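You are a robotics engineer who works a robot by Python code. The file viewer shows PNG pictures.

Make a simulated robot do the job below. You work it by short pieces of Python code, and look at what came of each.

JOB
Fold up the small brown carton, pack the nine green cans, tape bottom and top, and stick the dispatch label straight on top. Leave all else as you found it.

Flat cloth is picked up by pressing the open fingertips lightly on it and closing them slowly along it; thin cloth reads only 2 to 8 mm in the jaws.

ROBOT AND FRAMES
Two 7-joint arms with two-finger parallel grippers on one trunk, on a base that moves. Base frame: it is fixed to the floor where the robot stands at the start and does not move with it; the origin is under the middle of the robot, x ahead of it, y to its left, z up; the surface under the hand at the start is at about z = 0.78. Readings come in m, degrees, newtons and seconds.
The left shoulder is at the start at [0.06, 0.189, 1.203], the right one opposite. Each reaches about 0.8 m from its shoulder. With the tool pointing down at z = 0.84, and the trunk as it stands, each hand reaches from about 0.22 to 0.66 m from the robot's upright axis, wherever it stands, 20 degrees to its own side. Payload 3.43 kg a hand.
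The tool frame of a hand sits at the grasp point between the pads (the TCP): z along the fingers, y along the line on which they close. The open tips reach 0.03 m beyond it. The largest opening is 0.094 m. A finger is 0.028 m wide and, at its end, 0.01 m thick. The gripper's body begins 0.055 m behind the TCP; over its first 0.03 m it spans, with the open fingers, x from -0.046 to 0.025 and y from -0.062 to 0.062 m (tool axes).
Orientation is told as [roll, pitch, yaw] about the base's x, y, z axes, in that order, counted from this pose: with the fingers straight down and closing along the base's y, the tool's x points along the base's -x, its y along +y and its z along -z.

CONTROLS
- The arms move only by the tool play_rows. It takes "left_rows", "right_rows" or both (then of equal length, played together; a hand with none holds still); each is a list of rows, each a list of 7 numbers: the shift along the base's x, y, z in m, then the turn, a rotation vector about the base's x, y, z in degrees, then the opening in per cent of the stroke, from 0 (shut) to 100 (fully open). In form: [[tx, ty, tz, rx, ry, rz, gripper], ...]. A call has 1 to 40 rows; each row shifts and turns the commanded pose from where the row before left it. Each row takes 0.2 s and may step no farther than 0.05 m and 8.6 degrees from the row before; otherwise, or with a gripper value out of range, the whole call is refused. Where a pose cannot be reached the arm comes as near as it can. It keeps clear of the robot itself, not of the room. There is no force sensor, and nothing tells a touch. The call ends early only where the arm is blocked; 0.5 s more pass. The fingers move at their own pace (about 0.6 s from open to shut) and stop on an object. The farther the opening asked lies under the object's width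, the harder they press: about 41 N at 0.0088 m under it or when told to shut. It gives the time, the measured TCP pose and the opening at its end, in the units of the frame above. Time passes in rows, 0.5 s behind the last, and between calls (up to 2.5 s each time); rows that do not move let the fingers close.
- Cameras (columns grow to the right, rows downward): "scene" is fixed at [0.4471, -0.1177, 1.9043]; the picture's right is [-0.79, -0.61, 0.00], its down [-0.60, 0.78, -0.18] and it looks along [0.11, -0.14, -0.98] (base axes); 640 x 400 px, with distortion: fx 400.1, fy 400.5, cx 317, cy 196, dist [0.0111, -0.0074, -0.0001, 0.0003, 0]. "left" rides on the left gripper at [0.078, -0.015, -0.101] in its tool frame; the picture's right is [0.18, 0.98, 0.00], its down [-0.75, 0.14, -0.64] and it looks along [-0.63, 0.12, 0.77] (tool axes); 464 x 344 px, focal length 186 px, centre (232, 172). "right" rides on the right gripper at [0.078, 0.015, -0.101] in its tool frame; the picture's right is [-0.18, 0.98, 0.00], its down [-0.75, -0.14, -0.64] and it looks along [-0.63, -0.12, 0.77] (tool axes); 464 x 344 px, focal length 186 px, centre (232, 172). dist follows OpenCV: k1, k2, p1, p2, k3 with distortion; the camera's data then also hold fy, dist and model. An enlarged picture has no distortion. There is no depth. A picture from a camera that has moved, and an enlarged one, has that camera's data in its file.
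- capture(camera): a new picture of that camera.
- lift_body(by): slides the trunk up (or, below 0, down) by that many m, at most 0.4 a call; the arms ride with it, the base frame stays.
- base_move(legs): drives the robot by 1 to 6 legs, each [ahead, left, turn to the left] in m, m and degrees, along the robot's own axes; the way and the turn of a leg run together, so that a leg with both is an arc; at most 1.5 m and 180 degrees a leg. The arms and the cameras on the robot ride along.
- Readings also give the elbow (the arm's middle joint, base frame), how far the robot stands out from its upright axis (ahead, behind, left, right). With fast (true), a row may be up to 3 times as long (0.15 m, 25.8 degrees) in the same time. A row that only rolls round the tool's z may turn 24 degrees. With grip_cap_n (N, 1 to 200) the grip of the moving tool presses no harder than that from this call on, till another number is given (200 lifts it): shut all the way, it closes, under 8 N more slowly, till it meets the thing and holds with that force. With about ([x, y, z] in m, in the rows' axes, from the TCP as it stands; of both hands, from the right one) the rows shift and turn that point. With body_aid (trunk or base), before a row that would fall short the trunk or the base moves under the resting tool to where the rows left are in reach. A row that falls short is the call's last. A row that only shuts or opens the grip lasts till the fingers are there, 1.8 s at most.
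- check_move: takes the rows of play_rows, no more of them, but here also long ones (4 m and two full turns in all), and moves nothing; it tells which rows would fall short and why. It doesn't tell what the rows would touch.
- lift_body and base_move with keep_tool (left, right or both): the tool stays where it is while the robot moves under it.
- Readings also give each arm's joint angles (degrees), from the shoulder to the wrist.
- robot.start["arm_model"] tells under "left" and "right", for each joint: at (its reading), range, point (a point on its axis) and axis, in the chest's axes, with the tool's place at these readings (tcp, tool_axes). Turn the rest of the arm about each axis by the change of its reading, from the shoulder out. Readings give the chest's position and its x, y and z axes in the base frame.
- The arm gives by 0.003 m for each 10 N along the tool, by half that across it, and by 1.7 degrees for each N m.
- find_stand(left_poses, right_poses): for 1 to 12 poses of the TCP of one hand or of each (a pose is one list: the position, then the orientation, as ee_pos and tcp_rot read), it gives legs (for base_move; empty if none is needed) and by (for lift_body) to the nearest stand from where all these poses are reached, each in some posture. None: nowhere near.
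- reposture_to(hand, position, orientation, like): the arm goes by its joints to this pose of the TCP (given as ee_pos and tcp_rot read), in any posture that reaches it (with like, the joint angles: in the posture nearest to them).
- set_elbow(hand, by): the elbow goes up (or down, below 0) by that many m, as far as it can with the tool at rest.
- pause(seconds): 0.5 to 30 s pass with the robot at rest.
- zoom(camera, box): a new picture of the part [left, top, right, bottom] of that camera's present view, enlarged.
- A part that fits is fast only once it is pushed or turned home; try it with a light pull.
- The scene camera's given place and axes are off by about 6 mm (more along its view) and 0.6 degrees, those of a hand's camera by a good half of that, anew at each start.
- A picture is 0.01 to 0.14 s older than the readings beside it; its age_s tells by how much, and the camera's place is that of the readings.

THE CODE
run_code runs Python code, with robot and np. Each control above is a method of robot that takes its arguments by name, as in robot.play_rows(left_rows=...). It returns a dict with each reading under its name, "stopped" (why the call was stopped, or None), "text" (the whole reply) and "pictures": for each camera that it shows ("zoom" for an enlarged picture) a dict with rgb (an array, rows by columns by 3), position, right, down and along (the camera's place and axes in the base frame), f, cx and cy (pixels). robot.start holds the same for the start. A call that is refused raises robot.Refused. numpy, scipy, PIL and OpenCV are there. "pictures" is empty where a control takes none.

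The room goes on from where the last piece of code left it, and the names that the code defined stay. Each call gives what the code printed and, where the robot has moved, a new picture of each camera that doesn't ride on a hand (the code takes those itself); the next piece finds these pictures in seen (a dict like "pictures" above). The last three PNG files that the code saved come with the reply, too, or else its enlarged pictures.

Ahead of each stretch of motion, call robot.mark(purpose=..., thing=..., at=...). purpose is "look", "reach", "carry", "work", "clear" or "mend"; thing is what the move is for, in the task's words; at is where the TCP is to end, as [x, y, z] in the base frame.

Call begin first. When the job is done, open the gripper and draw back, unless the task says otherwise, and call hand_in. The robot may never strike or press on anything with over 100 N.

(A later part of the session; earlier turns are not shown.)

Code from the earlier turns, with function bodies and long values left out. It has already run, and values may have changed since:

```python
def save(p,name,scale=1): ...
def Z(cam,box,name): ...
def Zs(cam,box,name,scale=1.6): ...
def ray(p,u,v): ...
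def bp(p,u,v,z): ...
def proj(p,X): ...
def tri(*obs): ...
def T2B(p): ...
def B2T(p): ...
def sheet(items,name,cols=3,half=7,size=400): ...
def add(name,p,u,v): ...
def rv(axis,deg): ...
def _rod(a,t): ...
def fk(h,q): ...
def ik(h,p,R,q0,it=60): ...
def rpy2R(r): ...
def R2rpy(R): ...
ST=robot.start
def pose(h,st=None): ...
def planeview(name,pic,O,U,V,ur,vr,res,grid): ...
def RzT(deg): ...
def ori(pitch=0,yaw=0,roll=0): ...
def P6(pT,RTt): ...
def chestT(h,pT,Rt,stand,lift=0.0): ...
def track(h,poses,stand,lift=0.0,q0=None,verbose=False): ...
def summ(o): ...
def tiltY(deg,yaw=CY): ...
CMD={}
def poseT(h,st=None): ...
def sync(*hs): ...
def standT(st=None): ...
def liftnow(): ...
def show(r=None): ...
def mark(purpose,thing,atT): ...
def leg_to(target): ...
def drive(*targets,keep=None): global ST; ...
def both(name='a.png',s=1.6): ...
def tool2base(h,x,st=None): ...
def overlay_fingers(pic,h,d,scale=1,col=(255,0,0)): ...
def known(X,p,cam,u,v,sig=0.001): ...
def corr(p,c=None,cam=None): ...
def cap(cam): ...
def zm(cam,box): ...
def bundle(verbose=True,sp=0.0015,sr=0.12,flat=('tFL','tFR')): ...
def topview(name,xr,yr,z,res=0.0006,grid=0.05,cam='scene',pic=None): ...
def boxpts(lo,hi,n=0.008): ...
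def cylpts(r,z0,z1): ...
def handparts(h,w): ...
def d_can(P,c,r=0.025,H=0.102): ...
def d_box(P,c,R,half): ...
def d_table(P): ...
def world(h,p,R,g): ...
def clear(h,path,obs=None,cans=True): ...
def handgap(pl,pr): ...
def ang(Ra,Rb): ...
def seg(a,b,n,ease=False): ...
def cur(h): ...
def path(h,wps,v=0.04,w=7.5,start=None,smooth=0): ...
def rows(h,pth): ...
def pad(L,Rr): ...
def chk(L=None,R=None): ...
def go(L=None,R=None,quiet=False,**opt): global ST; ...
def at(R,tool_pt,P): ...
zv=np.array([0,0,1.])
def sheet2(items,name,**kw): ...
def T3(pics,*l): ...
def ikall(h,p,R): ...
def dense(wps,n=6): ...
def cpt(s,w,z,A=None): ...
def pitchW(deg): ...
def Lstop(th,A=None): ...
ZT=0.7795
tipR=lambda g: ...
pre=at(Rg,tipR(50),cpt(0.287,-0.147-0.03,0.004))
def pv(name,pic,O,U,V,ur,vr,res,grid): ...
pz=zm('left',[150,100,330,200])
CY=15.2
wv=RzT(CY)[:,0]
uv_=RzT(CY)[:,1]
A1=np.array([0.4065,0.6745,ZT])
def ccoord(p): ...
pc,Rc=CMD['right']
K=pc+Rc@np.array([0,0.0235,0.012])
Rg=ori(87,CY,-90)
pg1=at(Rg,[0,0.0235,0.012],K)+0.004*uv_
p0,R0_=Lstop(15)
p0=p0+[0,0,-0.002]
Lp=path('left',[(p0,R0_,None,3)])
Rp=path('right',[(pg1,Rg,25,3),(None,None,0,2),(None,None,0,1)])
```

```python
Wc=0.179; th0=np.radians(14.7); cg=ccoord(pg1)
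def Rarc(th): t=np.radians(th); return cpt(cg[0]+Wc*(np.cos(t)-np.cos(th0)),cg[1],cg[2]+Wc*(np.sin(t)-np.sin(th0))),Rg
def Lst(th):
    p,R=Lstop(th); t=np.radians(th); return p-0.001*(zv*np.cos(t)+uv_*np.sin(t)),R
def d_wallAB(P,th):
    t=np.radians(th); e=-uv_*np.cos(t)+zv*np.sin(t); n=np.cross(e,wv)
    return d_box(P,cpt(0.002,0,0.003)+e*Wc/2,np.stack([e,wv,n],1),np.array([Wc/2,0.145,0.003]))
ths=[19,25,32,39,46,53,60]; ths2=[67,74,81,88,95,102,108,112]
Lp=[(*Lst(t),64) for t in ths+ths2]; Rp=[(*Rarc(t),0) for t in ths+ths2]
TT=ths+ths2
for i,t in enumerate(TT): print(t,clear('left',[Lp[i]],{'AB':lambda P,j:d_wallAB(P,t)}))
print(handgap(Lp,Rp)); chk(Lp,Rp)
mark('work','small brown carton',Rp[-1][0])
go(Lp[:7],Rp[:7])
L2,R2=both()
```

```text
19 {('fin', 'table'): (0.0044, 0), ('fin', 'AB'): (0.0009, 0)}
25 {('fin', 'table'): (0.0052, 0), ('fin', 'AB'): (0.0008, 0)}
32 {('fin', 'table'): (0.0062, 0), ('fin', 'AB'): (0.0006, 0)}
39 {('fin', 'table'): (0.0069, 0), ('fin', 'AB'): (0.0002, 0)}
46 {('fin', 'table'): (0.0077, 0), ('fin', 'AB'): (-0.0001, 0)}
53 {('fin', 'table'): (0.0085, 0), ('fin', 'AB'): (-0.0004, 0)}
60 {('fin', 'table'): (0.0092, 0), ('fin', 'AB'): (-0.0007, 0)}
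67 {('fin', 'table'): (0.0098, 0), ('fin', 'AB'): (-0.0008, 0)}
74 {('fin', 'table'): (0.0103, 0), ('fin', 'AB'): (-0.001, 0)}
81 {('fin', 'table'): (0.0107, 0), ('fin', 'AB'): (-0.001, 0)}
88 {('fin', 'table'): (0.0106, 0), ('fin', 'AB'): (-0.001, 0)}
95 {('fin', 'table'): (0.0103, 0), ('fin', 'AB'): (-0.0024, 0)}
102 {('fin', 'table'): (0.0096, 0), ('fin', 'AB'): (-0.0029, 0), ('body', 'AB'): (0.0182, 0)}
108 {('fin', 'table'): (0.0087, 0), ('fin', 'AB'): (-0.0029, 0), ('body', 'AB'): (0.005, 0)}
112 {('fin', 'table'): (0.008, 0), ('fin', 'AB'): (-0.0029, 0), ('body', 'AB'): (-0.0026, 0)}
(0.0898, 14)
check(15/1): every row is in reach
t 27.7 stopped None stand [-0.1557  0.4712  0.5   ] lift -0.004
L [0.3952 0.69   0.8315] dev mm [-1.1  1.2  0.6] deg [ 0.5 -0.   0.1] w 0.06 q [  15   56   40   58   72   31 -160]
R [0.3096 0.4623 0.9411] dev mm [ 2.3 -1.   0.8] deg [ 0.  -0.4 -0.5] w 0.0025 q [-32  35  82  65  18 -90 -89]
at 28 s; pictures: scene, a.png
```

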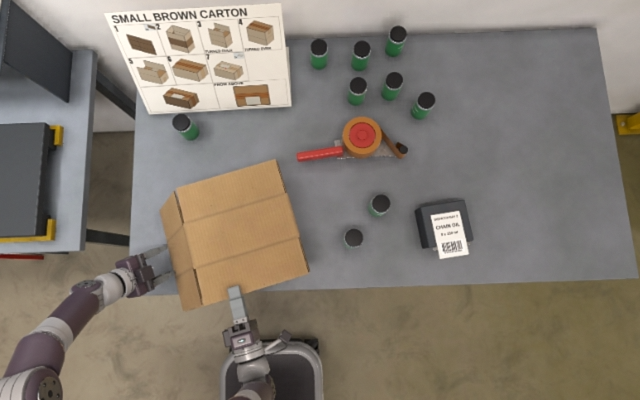

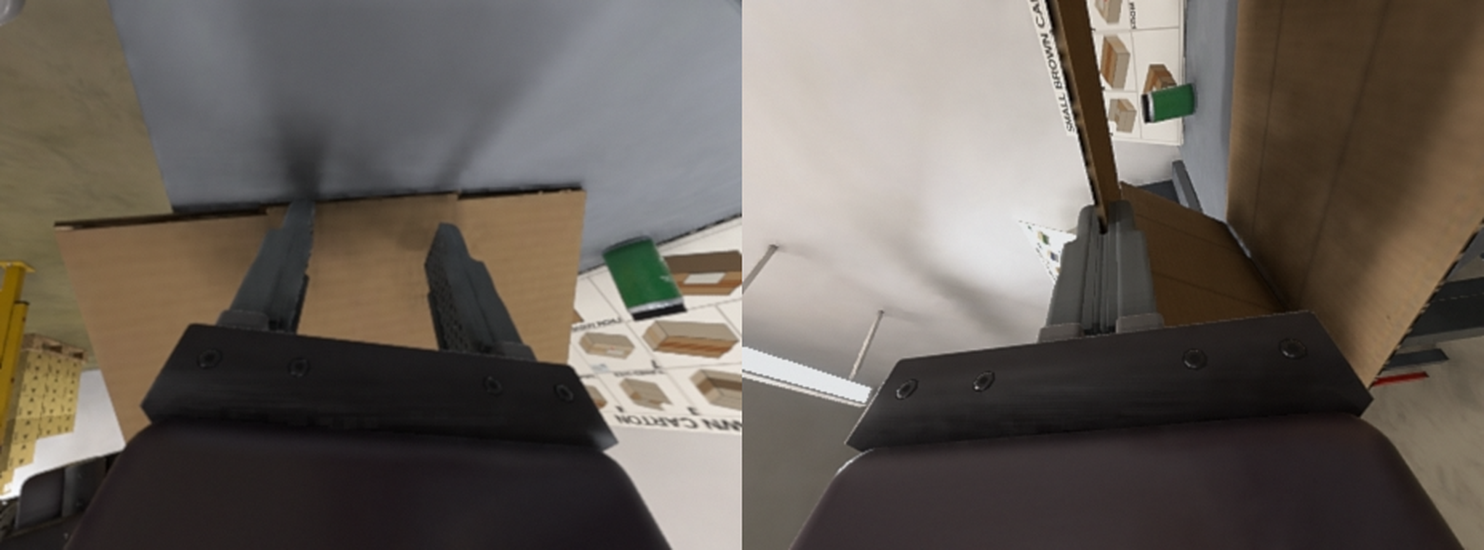

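```python
def Lst2(th,tilt,pit,gap=-0.001):
    R=pitchW(pit)@ori(tilt,CY-90); p=at(R,[-0.014,-0.035,0.03],cpt(-0.002,-0.035,0.026))
    t=np.radians(th); e=-uv_*np.cos(t)+zv*np.sin(t); n=uv_*np.sin(t)+zv*np.cos(t)
    W=np.vstack([v for v in world('left',p,R,64).values()]); O=cpt(0.002,0,0.003)
    m=((W-O)@e<Wc); d=((W[m]-O)@n).min()-0.003
    return p-uv_*(d-gap)/np.sin(t),R
TT=[67,74,81,88,95,102,108,113,116]
Lp=[(*Lst2(t,30+(t-60)*0.33,15+(t-60)*0.03),64) for t in TT]; Rp=[(*Rarc(t),0) for t in TT]
for i,t in enumerate(TT): print(t,ccoord(Lp[i][0]),clear('left',[Lp[i]],{'AB':lambda P,j:d_wallAB(P,t)}))
print(handgap(Lp,Rp)); chk(Lp,Rp)
track('left',[(p,R) for p,R,g in Lp],standT(),liftnow(),ST['left_joint angles'],verbose=True);
```

```text
67 [-0.0188 -0.0059  0.0524] {('fin', 'table'): (0.0102, 0), ('fin', 'AB'): (-0.001, 0)}
74 [-0.0224 -0.0057  0.0514] {('fin', 'table'): (0.0093, 0), ('fin', 'AB'): (-0.001, 0)}
81 [-0.0258 -0.0055  0.0504] {('fin', 'table'): (0.0084, 0), ('fin', 'AB'): (-0.001, 0)}
88 [-0.0291 -0.0053  0.0494] {('fin', 'table'): (0.0076, 0), ('fin', 'AB'): (-0.001, 0)}
95 [-0.0342 -0.005   0.0483] {('fin', 'table'): (0.0067, 0), ('fin', 'AB'): (-0.001, 0)}
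102 [-0.0403 -0.0047  0.0473] {('fin', 'table'): (0.006, 0), ('fin', 'AB'): (-0.001, 0)}
108 [-0.0458 -0.0045  0.0463] {('fin', 'table'): (0.0053, 0), ('fin', 'AB'): (-0.001, 0), ('body', 'AB'): (0.0241, 0)}
113 [-0.0506 -0.0043  0.0455] {('fin', 'table'): (0.0048, 0), ('fin', 'AB'): (-0.001, 0), ('body', 'AB'): (0.0185, 0)}
116 [-0.0537 -0.0042  0.0451] {('fin', 'table'): (0.0045, 0), ('fin', 'AB'): (-0.001, 0), ('body', 'AB'): (0.015, 0)}
(0.1119, 8)
check(9/1): every row is in reach
   [  16.   52.   64.   29.   60.   38. -145.] 0.0 16.7
   [  17.   53.   64.   27.   61.   41. -147.] 0.0 14.0
   [  18.   55.   63.   25.   63.   44. -149.] 0.0 11.4
   [  20.   57.   62.   25.   64.   46. -151.] 0.0 8.8
   [  21.   59.   60.   24.   65.   49. -153.] 0.0 6.1
   [  23.   62.   58.   24.   65.   52. -155.] 0.0 3.3
   [  24.   64.   55.   25.   66.   54. -156.] 0.0 1.0
   [  25.   67.   47.   33.   68.   55. -160.] 0.0 0.0
   [  26.   71.   36.   43.   70.   55. -165.] 0.0 0.0
at 28 s; pictures: scene
```

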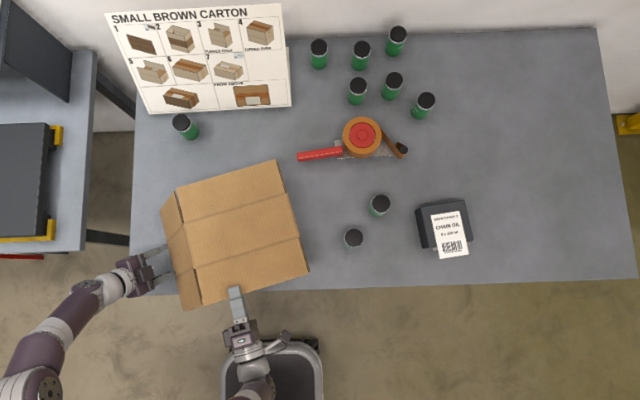

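```python
Lp=[(*Lst2(t,30+(t-60)*0.27,15+(t-60)*0.03),64) for t in TT]
Rp=[(*Rarc(t),0) for t in TT+[116,110,103,96,90]]
mark('work','small brown carton',Rp[-1][0])
go(Lp,Rp)
L2,R2=both()
topview('c.png',(0.22,0.66),(0.3,0.76),0.96,res=0.0006,grid=0.02);
```

```text
t 30.8 stopped None stand [-0.1557  0.4712  0.5   ] lift -0.004
L [0.3861 0.7247 0.8271] dev mm [-1.9  0.2  0.8] deg [-0.   0.2 -0.1] w 0.0602 q [  25   67   36   49   71   51 -166]
R [0.2837 0.5517 0.9672] dev mm [-0.2  2.1  2.9] deg [ 0.4 -1.4  0.4] w 0.0024 q [-49  34  76  66  34 -86 -92]
at 31 s; pictures: scene, a.png, c.png
```

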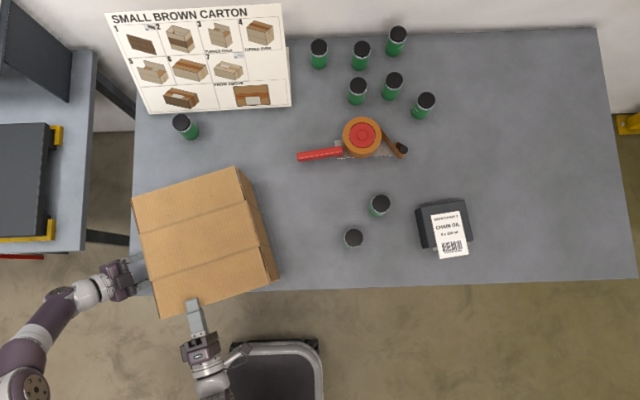

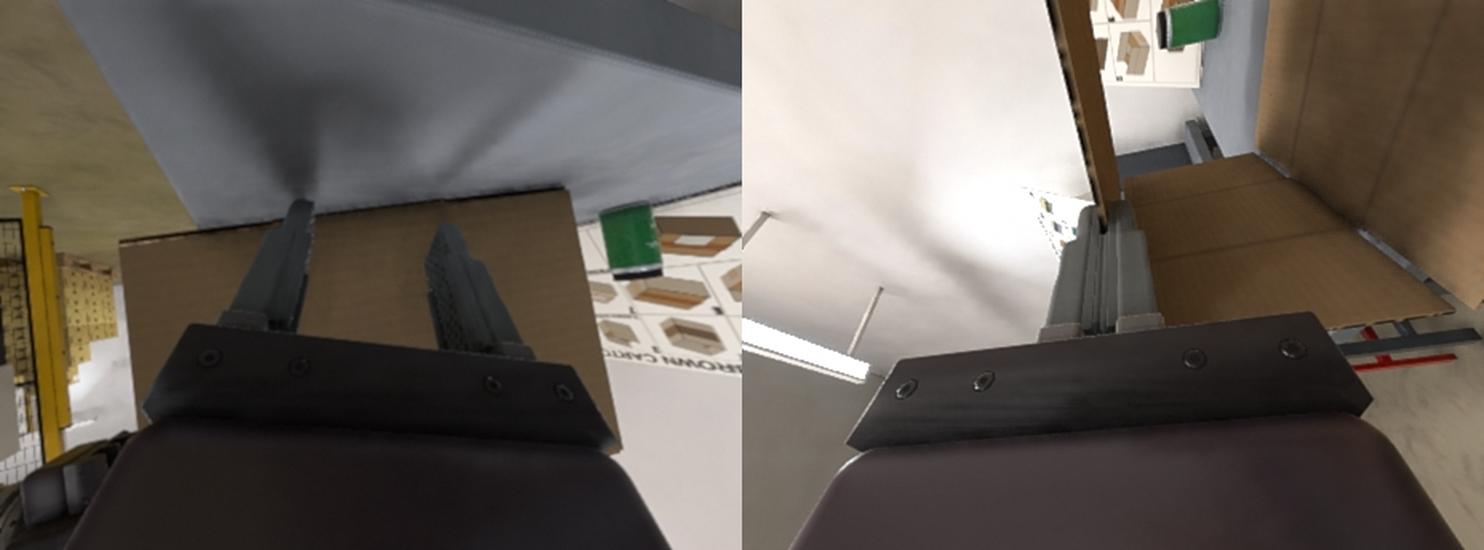

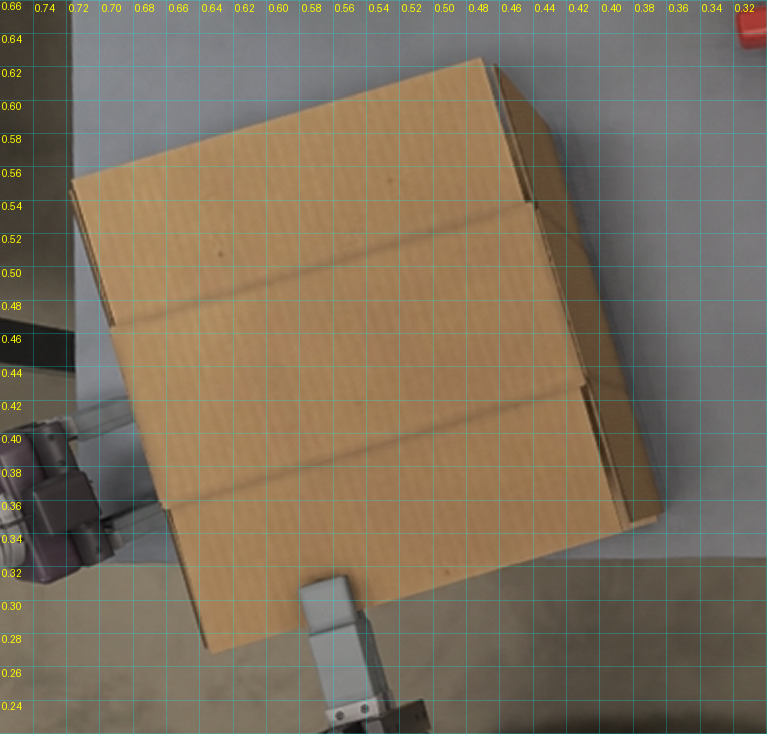

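```python
def ccoordB(X): return ccoord(B2T(X))
S2=cap('scene')
P5=sheet([('left',119/1.6,240/1.6),('left',566/1.6,190/1.6),('left',621/1.6,447/1.6),('right',(1256-742)/1.6,152/1.6),('right',(1452-742)/1.6,313/1.6),('right',(1122-742)/1.6,182/1.6),
 ('scene',*proj(S2,T2B([0.545,0.716,0.96]))[0]),('scene',*proj(S2,T2B([0.352,0.362,0.96]))[0])],'a.png',cols=4,half=9,size=340)
```

```text
at 31 s; pictures: a.png
```

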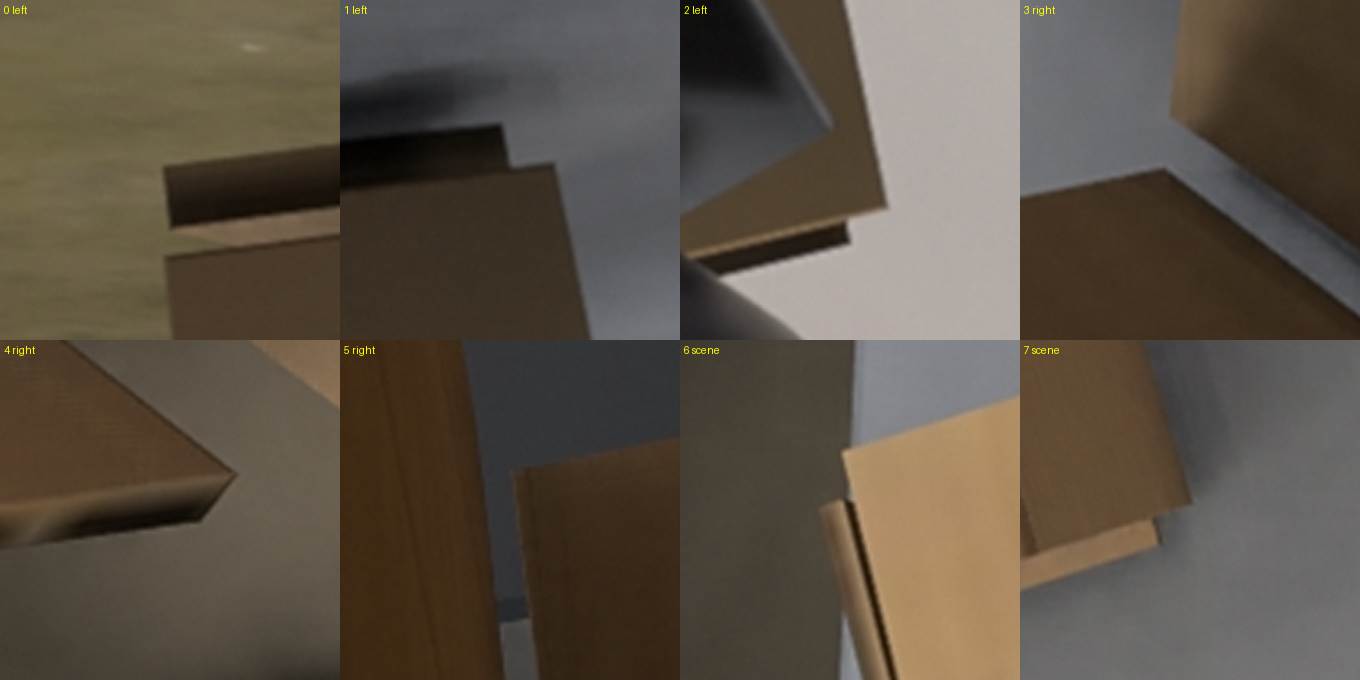

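```python
for n,l in dict(farbot=[(1,555,163),(3,1166,169)],nearbot=[(0,164,257),(4,200,521)],fartop=[(2,888,208),(6,820,508)],fartop2=[(2,888,208),(5,512,471)],longfar=[(2,851,243),(6,842,452)]).items():
    X,r=T3(P5,*l); print(n,ccoord(X),r)
print(ccoordB(bp(corr(P5[7]),1160,545,ZT+0.003)),ccoordB(bp(corr(P5[7]),1192,503,ZT+0.005)))
print(ccoord(poseT('right')[0]))
```

```text
farbot [0.001  0.1504 0.0069] [0.0018, 0.0018]
nearbot [ 0.0031 -0.136   0.0066] [0.0002, 0.0002]
fartop [-0.0068  0.1456  0.1783] [0.0015, 0.0015]
fartop2 [-0.0005  0.1502  0.183 ] [0.0014, 0.0014]
longfar [0.0001 0.1498 0.1848] [0.0017, 0.0017]
[ 0.2649 -0.1379  0.003 ] [ 0.2712 -0.1335  0.005 ]
[ 0.0863 -0.1507  0.1877]
at 31 s; pictures: none, as the robot has not moved
```

```python
pr=CMD['right'][0]
Lp=path('left',[(CMD['left'][0]+0.04*uv_+[0,0,0.04],ori(38,CY-90),None,2),([0.36,0.83,0.98],ori(15,-88),None,5)],smooth=1)
Rp=path('right',[(None,None,None,2),(pr+[0,0,0.01],None,None,1),(pr+[0,-0.02,0.06],None,None,4)])
chk(Lp,Rp)
mark('carry','small brown carton',Rp[-1][0])
go(Lp,Rp)
L2,R2=both()
topview('c.png',(0.22,0.66),(0.3,0.76),1.02,res=0.0006,grid=0.02);
```

```text
check(7/1): every row is in reach
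Traceback (most recent call last):
  File "code44", line 7, in <module>
    go(Lp,Rp)
    ~~^^^^^^^
  File "code21", line 83, in go
    ST=robot.play_rows(**kw)
Refused: row 1 steps farther than a row can; nothing moved
at 31 s; pictures: scene
```

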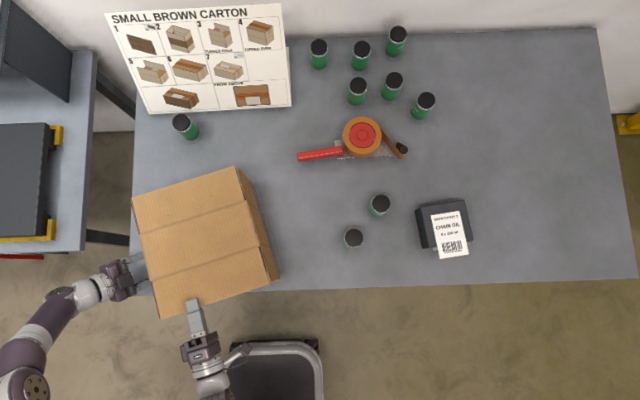

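```python
def maxstep(h,pth):
    r=np.array(rows(h,pth)); return round(float(np.linalg.norm(r[:,:3],axis=1).max()),3),round(float(np.linalg.norm(r[:,3:6],axis=1).max()),1)
Lp=path('left',[(CMD['left'][0]+0.04*uv_+[0,0,0.04],ori(38,CY-90),None,3),([0.36,0.83,0.98],ori(15,-88),None,5)],smooth=1)
print(maxstep('left',Lp))
go(Lp,Rp)
L2,R2=both()
topview('c.png',(0.22,0.66),(0.3,0.76),1.02,res=0.0006,grid=0.02);
```

```text
(0.027, 6.0)
t 33.7 stopped None stand [-0.1557  0.4712  0.5   ] lift -0.005
L [0.3582 0.8282 0.9796] dev mm [-1.8 -1.8 -0.4] deg [0.2 0.1 0.3] w 0.0602 q [  25   46   22   63   16   56 -124]
R [0.2854 0.5304 1.0237] dev mm [ 1.6  0.7 -0.6] deg [-0.1 -0.3  0. ] w 0.0022 q [-47  18  77  80  32 -83 -93]
at 34 s; pictures: scene, a.png, c.png
```

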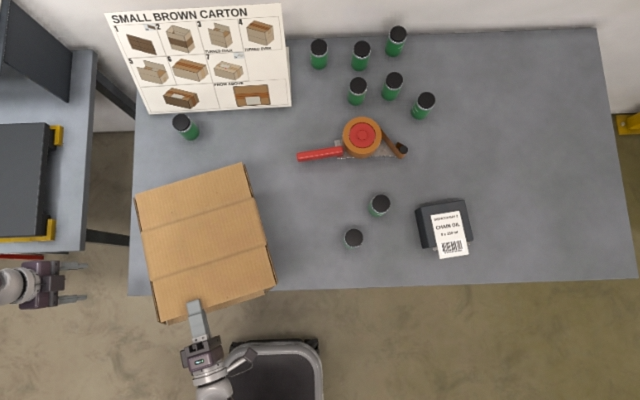

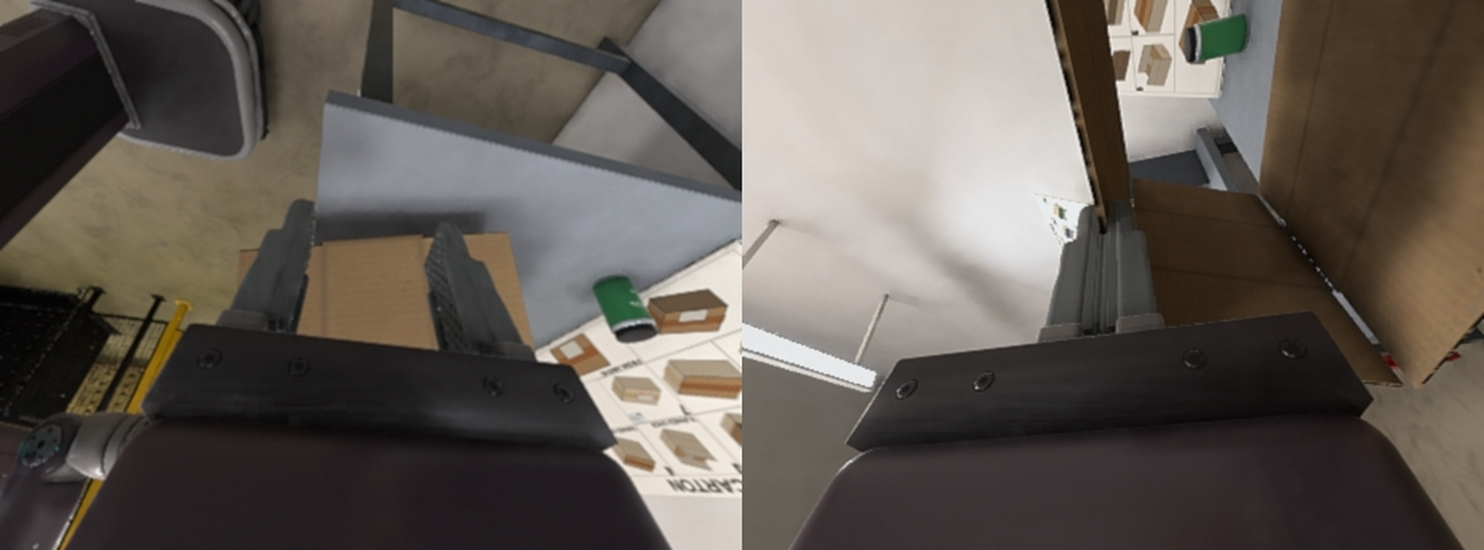

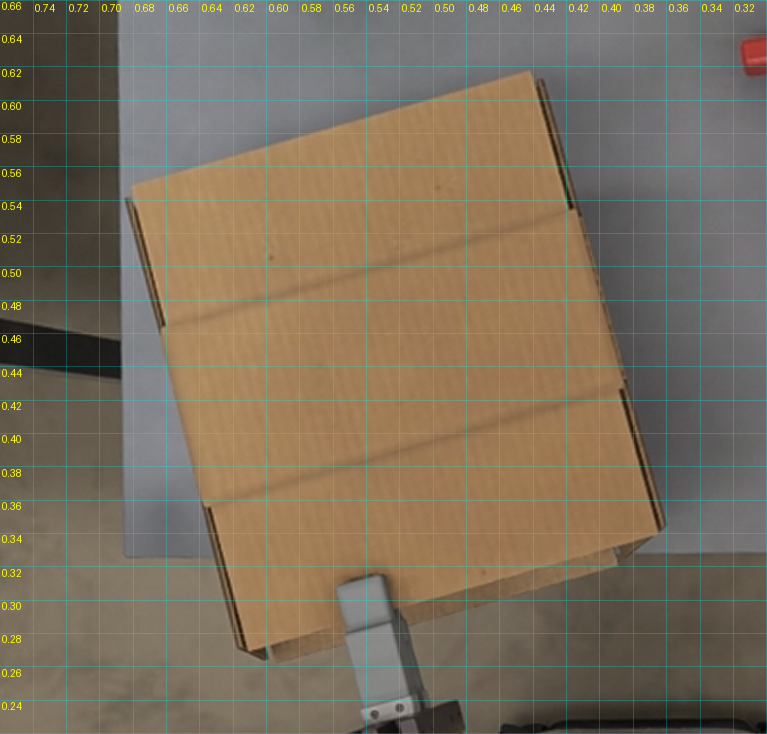

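```python
def tubepts(p,R):
    c=np.array([[x,y,z] for x in (-0.09,0.185) for y in (0,0.19) for z in (0.005,0.305)]); return c@R.T+p
stF=(0.04,0.52,0.0); lfF=0.19
s0=standT(); sh=np.array([stF[0]-s0[0],stF[1]-s0[1],lfF-liftnow()])
pS=CMD['right'][0]+sh
XC,YC=0.45,0.50
pE=np.array([XC+0.0915,YC+0.047,ZT+0.302])
wps=[(pS,Rg),([0.48,0.55,1.21],ori(65,24,-90)),([0.485,0.53,1.20],ori(45,28,-90)),([0.495,0.53,1.185],ori(25,27,-90)),([0.52,0.54,1.15],ori(5,12,-90)),(pE+[0.008,0,0.02],ori(-7,0,-90)),(pE,ori(0,0,-90))]
D=dense(wps,3)
o=track('right',D,stF,lfF,ST['right_joint angles'],verbose=True)
print([round(tubepts(p,R)[:,2].min()-ZT,3) for p,R in D])
```

```text
[-46.  24.  69.  86.  31. -85. -91.] 0.0 26.5
   [-43.  20.  65.  94.  25. -78. -91.] 0.0 30.5
   [-38.  18.  60. 101.  18. -71. -91.] 0.0 35.3
   [-34.  16.  55. 106.  10. -62. -91.] 0.0 34.2
   [-31.  16.  50. 108.   6. -53. -91.] 0.0 33.6
   [-29.  16.  46. 110.   3. -43. -91.] 0.0 33.6
   [-27.  16.  41. 110.  -2. -33. -89.] 0.0 34.3
   [-27.  18.  37. 108.  -2. -22. -89.] 0.0 36.4
   [-26.  21.  33. 106.  -3. -11. -88.] 0.0 39.1
   [-26.  27.  24. 106.  -9.  -2. -81.] 0.0 41.4
   [-27.  34.  18. 101.  -6.   8. -79.] 0.0 44.1
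   [-27.  40.  15.  94.  -4.  19. -76.] 0.0 35.9
   [-27.  47.  11.  87.  -2.  30. -73.] 0.0 24.8
   [-26.  53.   9.  80.   0.  36. -72.] 0.0 18.5
   [-25.  60.   6.  74.   2.  43. -70.] 0.0 11.7
   [-24.  68.   2.  66.   4.  51. -68.] 0.0 4.2
   [-25.  67.   3.  69.   3.  46. -67.] 0.0 9.2
   [-25.  66.   4.  72.   2.  41. -66.] 0.0 14.0
   [-26.  65.   5.  74.   0.  36. -64.] 0.0 18.7
[np.float64(0.234), np.float64(0.194), np.float64(0.159), np.float64(0.129), np.float64(0.105), np.float64(0.085), np.float64(0.07), np.float64(0.058), np.float64(0.051), np.float64(0.049), np.float64(0.043), np.float64(0.043), np.float64(0.05), np.float64(0.045), np.float64(0.033), np.float64(0.019), np.float64(0.011), np.float64(0.004), np.float64(-0.003)]
at 34 s; pictures: none, as the robot has not moved
```

```python
mark('carry','small brown carton',pS)
ST=robot.lift_body(by=0.195); sync(); show()
drive(stF)
wps=[([0.48,0.55,1.21],ori(65,24,-90),None,4),([0.485,0.53,1.20],ori(45,28,-90),None,3),([0.495,0.53,1.185],ori(25,27,-90),None,3),([0.52,0.54,1.15],ori(5,12,-90),None,4),(pE+[0.005,0,0.035],ori(-6,0,-90),None,3)]
Rp=path('right',wps,smooth=1); print(maxstep('right',Rp)); chk(None,Rp)
```

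```text
t 36.7 stopped None stand [-0.1557  0.4712  0.5   ] lift 0.188
L [0.3594 0.8282 1.1735] dev mm [0. 0. 0.] deg [0. 0. 0.] w 0.0602 q [  25   48   20   65   16   55 -124]
R [0.2847 0.5315 1.2179] dev mm [0. 0. 0.] deg [0. 0. 0.] w 0.0022 q [-47  17  77  80  32 -82 -93]
t 38.9 stopped None stand [ 0.0432  0.5208 -0.1   ] lift 0.189
L [0.5602 0.8726 1.1723] dev mm [0. 0. 0.] deg [0. 0. 0.] w 0.0602 q [  25   47   20   65   16   55 -124]
R [0.4864 0.5772 1.2186] dev mm [0. 0. 0.] deg [0. 0. 0.] w 0.0022 q [-47  17  77  80  32 -83 -93]
(0.014, 6.8)
check(17/1): every row is in reach
at 39 s; pictures: scene
```

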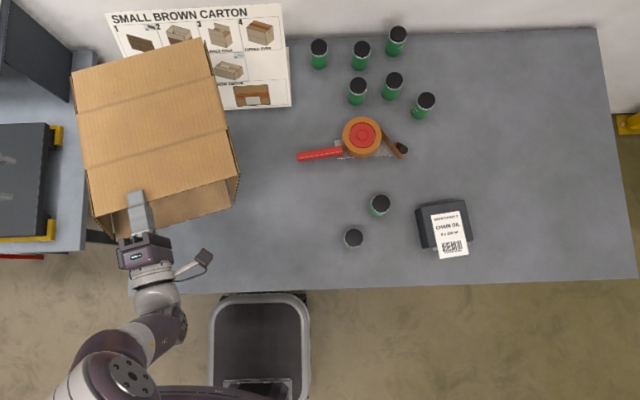

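```python
Lp=path('left',[([0.50,0.85,1.16],ori(8,-90),None,8),([0.45,0.76,1.11],ori(5,-90),None,9)])
mark('carry','small brown carton',pE)
go(Lp,Rp)
L2,R2=both()
```

```text
t 43.3 stopped None stand [ 0.0431  0.5207 -0.1   ] lift 0.188
L [0.4486 0.7585 1.1106] dev mm [-1.4 -1.5  0.6] deg [ 0.2 -0.3  0. ] w 0.0602 q [  11   27   40   95   14   19 -114]
R [0.5422 0.5451 1.1162] dev mm [-4.3 -1.9 -0.3] deg [ 0.3 -0.4  0.1] w 0.0022 q [-25  51  28  56   3  50 -68]
at 43 s; pictures: scene, a.png
```

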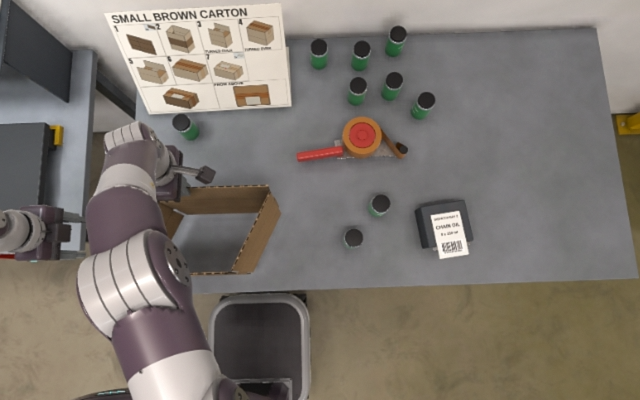

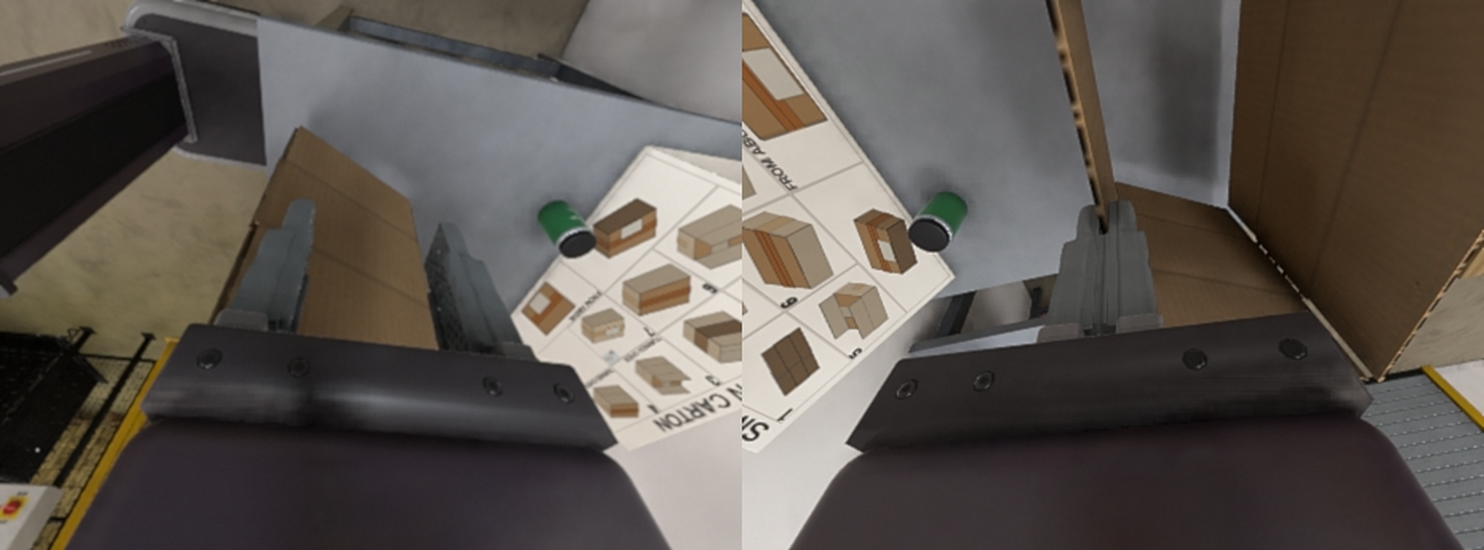

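```python
topview('a.png',(0.30,0.62),(0.30,0.72),1.105,res=0.0004,grid=0.02);
```

```text
at 43 s; pictures: a.png
```

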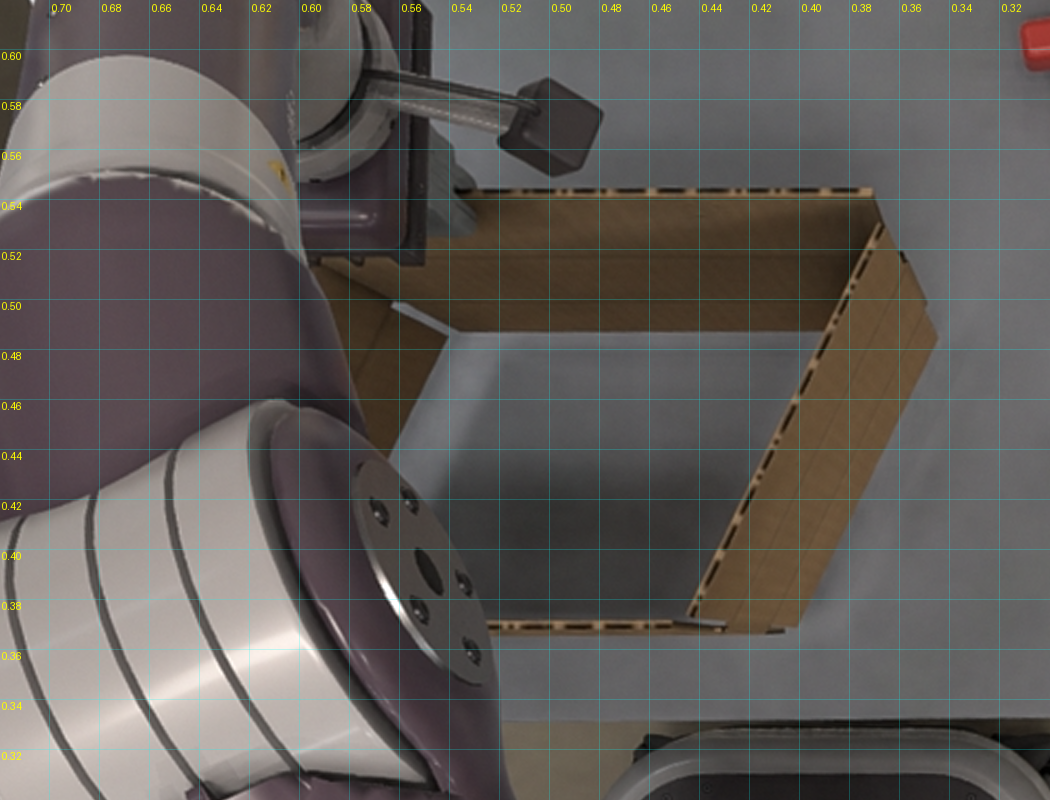

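```python
XC,YC=0.455,0.535
pE=np.array([XC+0.0915,YC+0.047,ZT+0.301])
Bv=np.array([XC+0.0915,YC+0.131,0])
def wallL(th): t=np.radians(th); return np.array([-np.sin(t),np.cos(t),0]),np.array([-np.cos(t),-np.sin(t),0])
def Lpush(th,gap=0.0,tilt=28):
    e,n=wallL(th); R=ori(tilt,max(-105,th-180))
    return at(R,[-0.014,0,0.03],Bv+0.145*e-(0.002+gap)*n+[0,0,ZT+0.175]),R,0
def d_wl(P,th): e,n=wallL(th); return d_box(P,Bv+0.09*e+[0,0,ZT+0.147],np.stack([e,n,zv],1),np.array([0.09,0.002,0.147]))
Rp=path('right',[(pE+[0.004,0,0.02],ori(-6,0,-90),None,3),(pE,ori(0,0,-90),None,3)])
a=Lpush(64,0.03)
Lp=path('left',[([0.43,0.80,1.08],ori(14,-97),30,3),(*a,6)],smooth=1)
TT=[64,70,78,86,94,102,110,118,125,132,138,143]
Lp2=[Lpush(t) for t in TT]
print(clear('left',Lp,{'wall':lambda P,i:d_wl(P,62)}),clear('left',Lp2,{'wall':lambda P,i:d_wl(P,TT[i])}))
print(handgap(Lp2,[Rp[-1]]*20),maxstep('left',Lp+Lp2)); chk(Lp+Lp2,Rp)
```

```text
{('fin', 'wall'): (0.013, 0)} {('fin', 'wall'): (-0.0019, 0), ('body', 'wall'): (0.0182, 0)}
(0.0615, 11) (0.03, 8.0)
check(21/1): every row is in reach
at 43 s; pictures: scene
```

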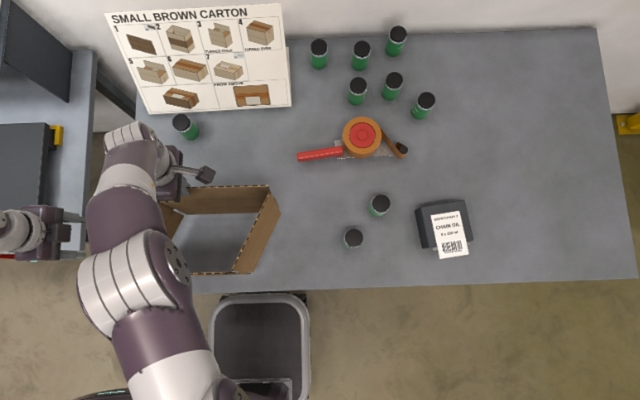

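```python
mark('carry','small brown carton',pE)
go(Lp,Rp)
mark('work','small brown carton',Lp2[-1][0])
go(Lp2,None)
L2,R2=both()
topview('b.png',(0.30,0.62),(0.18,0.72),1.07,res=0.0005,grid=0.02);
```

```text
t 45.6 stopped None stand [ 0.0431  0.5207 -0.1   ] lift 0.188
L [0.4348 0.7843 0.9758] dev mm [-2.2  0.4  1.4] deg [-0.  -0.2  0.2] w 0.0 q [  25   58   43   62   34   40 -161]
R [0.5432 0.5827 1.0813] dev mm [-3.3  0.7  0.8] deg [-0.5 -0.2  0.1] w 0.0022 q [-30  56  28  52  -1  43 -60]
t 48.3 stopped None stand [ 0.043   0.5207 -0.1   ] lift 0.186
L [0.4303 0.5685 0.9729] dev mm [-6.2  1.1 -1.5] deg [0.9 0.9 0.2] w 0.0 q [ -19   27   93   51  156   19 -173]
R [0.5468 0.5776 1.0824] dev mm [ 0.3 -4.4  1.9] deg [-1.8 -1.7  2.1] w 0.003 q [-30  56  27  54  -4  42 -59]
at 48 s; pictures: scene, a.png, b.png
```

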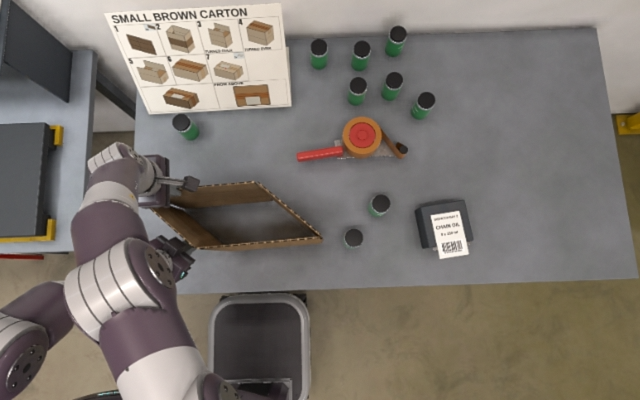

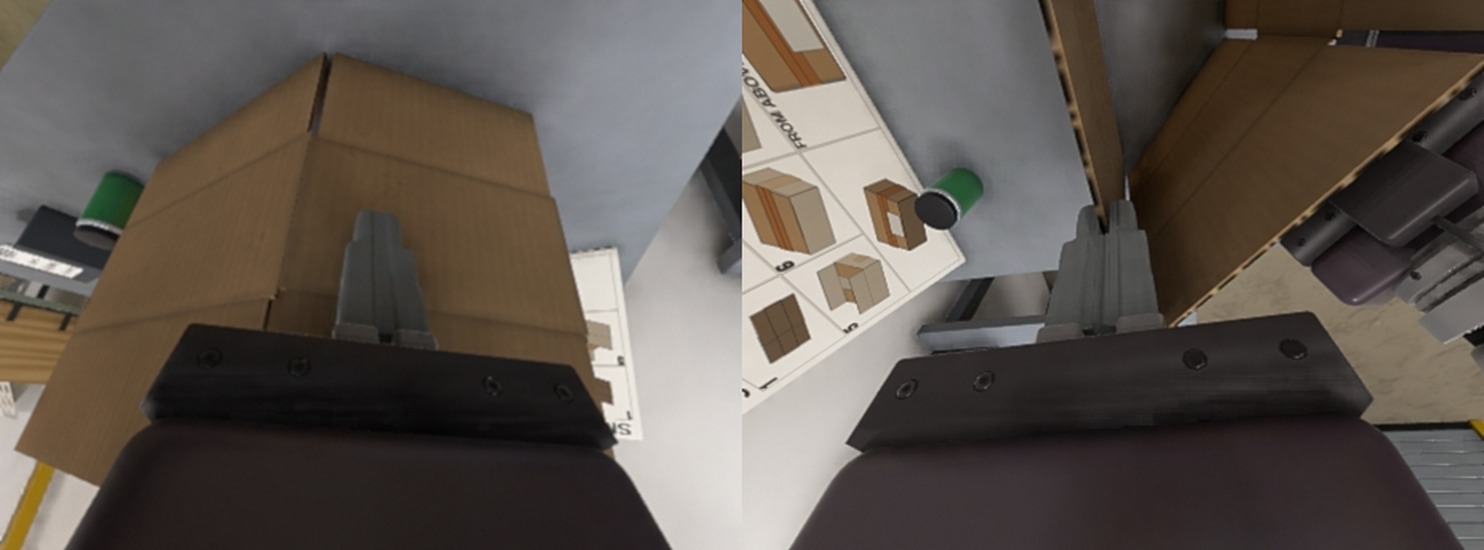

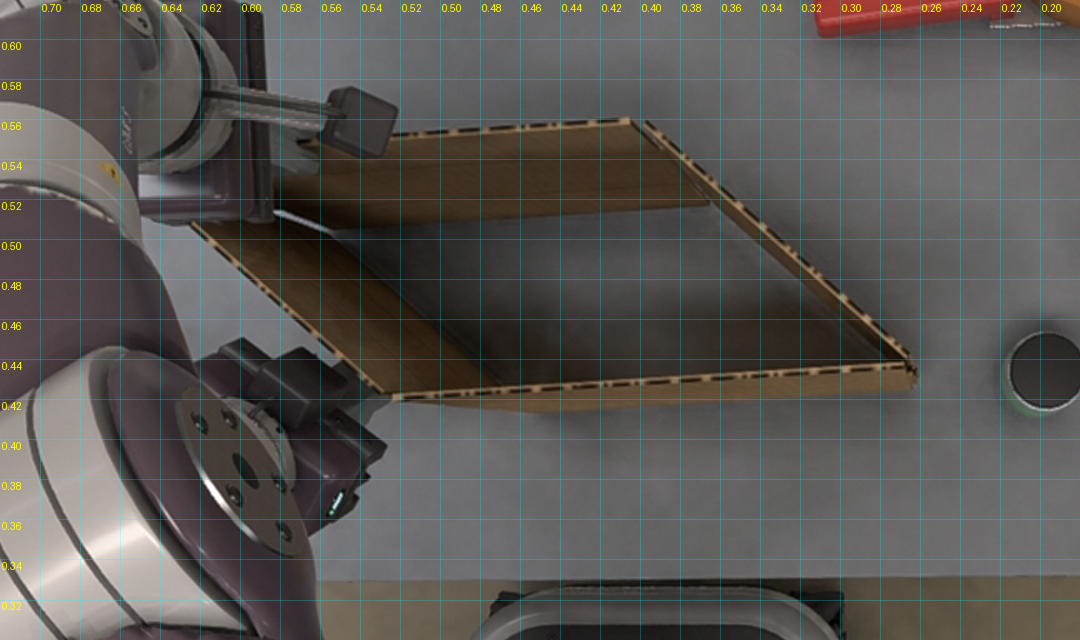

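```python
Lp=[Lpush(143)]*6+[Lpush(t) for t in [138,132,125,118,110,102,94,86,78]]
print(maxstep('left',Lp)); chk(Lp,None)
mark('work','small brown carton',Lp[-1][0])
go(Lp,None)
L2,R2=both()
topview('b.png',(0.30,0.62),(0.18,0.72),1.07,res=0.0005,grid=0.02);
```

```text
(0.021, 8.0)
check(15/1): every row is in reach
t 51.9 stopped None stand [ 0.0431  0.5207 -0.1   ] lift 0.185
L [0.4064 0.7223 0.9757] dev mm [-4.2 -1.7  1.3] deg [ 0.1 -0.4  0.2] w 0.0 q [  18   45   63   61   46   34 -164]
R [0.5424 0.5802 1.0818] dev mm [-4.1 -1.8  1.3] deg [-0.5 -0.   0.2] w 0.0025 q [-30  56  26  55   0  43 -60]
at 52 s; pictures: scene, a.png, b.png
```

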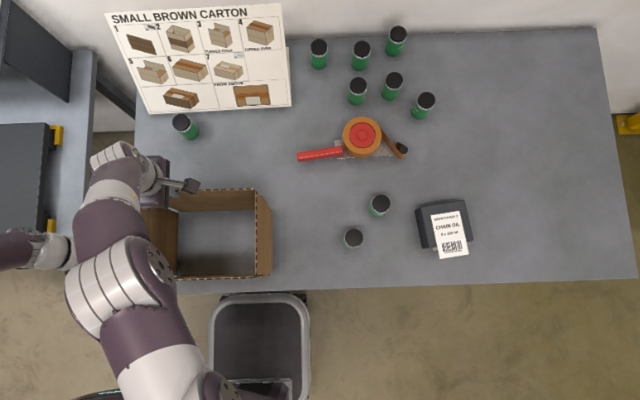

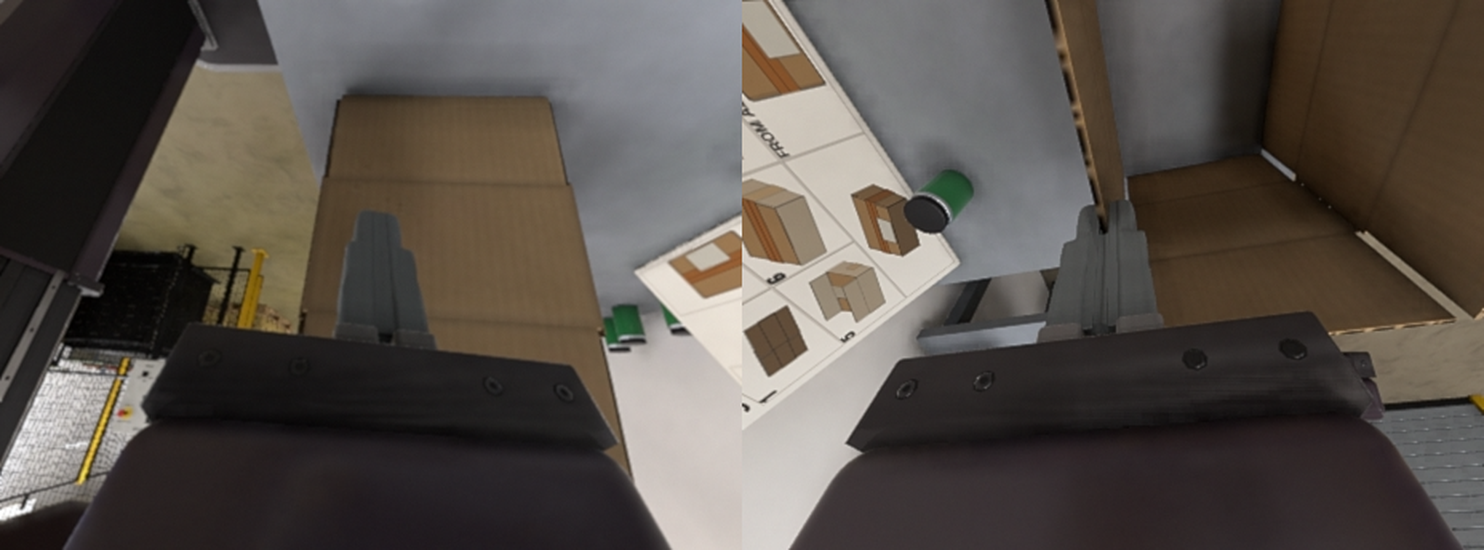

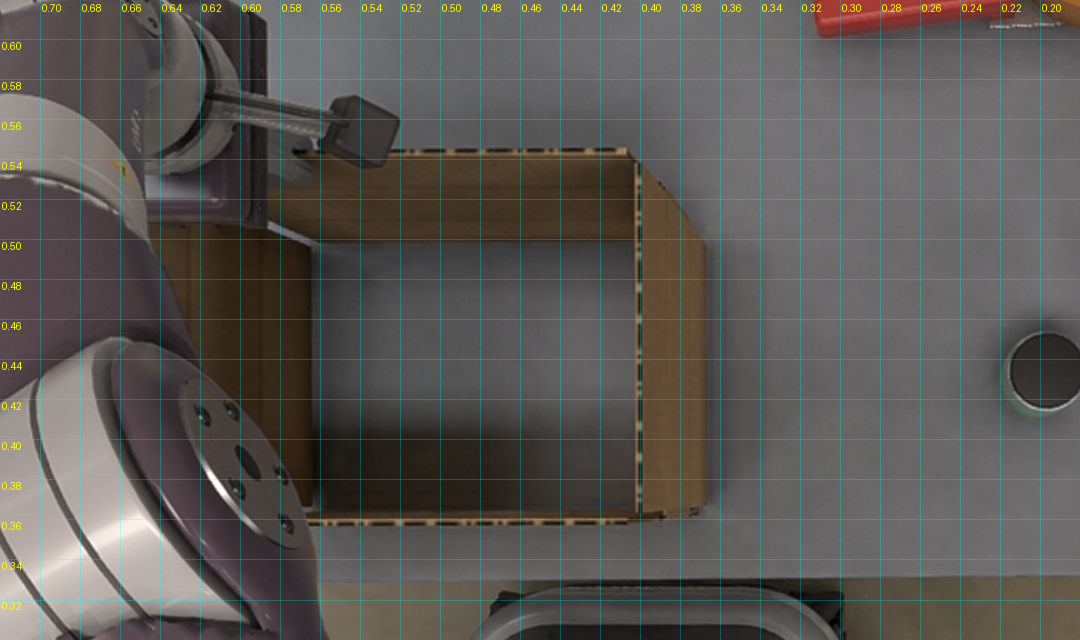

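```python
XC,YC=0.451,0.533
xv=np.array([1.,0,0]); yv=np.array([0,1.,0])
def flap_pose(h,hinge,inw,phi,R,r,g,gap=0.0,Lf=0.091,half=0.09):
    """put the fingertip on the outer face of a flap folded by phi (deg from upright) toward 'inw', tip centre at radius r"""
    t=np.radians(phi); e=zv*np.cos(t)+inw*np.sin(t); n=-inw*np.cos(t)+zv*np.sin(t); a=np.cross(e,n)
    p=at(R,[0,0,0.03],hinge+r*e); F=world(h,p,R,g)['fin']-hinge
    m=(F@e<Lf)&(F@e>0)&(np.abs(F@a)<half); d=(F[m]@n).min()
    return p+n*(0.003+gap-d),R,g
def d_flap(P,hinge,inw,phi,half):
    t=np.radians(phi); e=zv*np.cos(t)+inw*np.sin(t); n=-inw*np.cos(t)+zv*np.sin(t)
    return d_box(P,hinge+0.0455*e+0.0015*n,np.stack([e,n,np.cross(e,n)],1),np.array([0.0455,0.0015,half]))
HS=ZT+0.2005; HL=ZT+0.204
def short_pose(h,phi,gap=0.0,g=30,hs=None,r=None):
    s=1 if h=='left' else -1
    return flap_pose(h,np.array([XC,YC+s*0.131,hs or HS]),-s*yv,phi,ori(12,-90*s),r or (0.068 if phi<100 else 0.068+(phi-100)*0.0002),g,gap)
longs={'far':lambda P,i:d_flap(P,np.array([XC+0.0915,YC,HL]),-xv,0,0.129),'near':lambda P,i:d_flap(P,np.array([XC-0.0915,YC,HL]),xv,0,0.129)}
aL=short_pose('left',0,0.012); aR=short_pose('right',0,0.012)
pr=CMD['right'][0]
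Rp=path('right',[(None,None,30,2),(pr+[0,0,0.05],None,30,2),([0.47,0.40,1.135],ori(8,90),30,5),([aR[0][0],aR[0][1]-0.004,1.115],aR[1],30,2),(*aR,2)],smooth=0)
Lp=path('left',[(None,None,None,4),(aL[0]+[0,0.015,-0.02],ori(18,-92),30,6),(*aL,3)])
PH=[0,8,18,28,38,48,58,68,78,88,98,108,118,126,131]
Lf=[short_pose('left',f) for f in PH]; Rf=[short_pose('right',f) for f in PH]
print(aL[0],aR[0],Lf[-1][0],Rf[-1][0])
print(clear('left',Lp+Lf,longs),clear('right',Rp[4:]+Rf,longs),handgap(Lf,Rf),maxstep('left',Lp+Lf),maxstep('right',Rp+Rf))
chk(Lp+Lf,Rp+Rf)
mark('reach','small brown carton',aR[0])
go(Lp,Rp)
L2,R2=both()
topview('b.png',(0.30,0.62),(0.30,0.76),1.07,res=0.0005,grid=0.02);
```

```text
[0.451  0.6989 1.0773] [0.451  0.3671 1.0773] [0.451  0.6049 0.9714] [0.451  0.4611 0.9714]
{} {('fin', 'far'): (0.0265, 0)} (0.0784, 11) (0.015, 2.4) (0.039, 2.0)
check(28/1): every row is in reach
t 56.0 stopped None stand [ 0.0431  0.5207 -0.1   ] lift 0.187
L [0.4506 0.6983 1.077 ] dev mm [-0.4 -0.7 -0.3] deg [-0.1 -0.2  0. ] w 0.0279 q [   5   23   60   78   32   23 -125]
R [0.4494 0.3671 1.0773] dev mm [-1.6 -0.  -0. ] deg [0. 0. 0.] w 0.0287 q [   1   24   56   82   35   21 -124]
at 56 s; pictures: scene, a.png, b.png
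```

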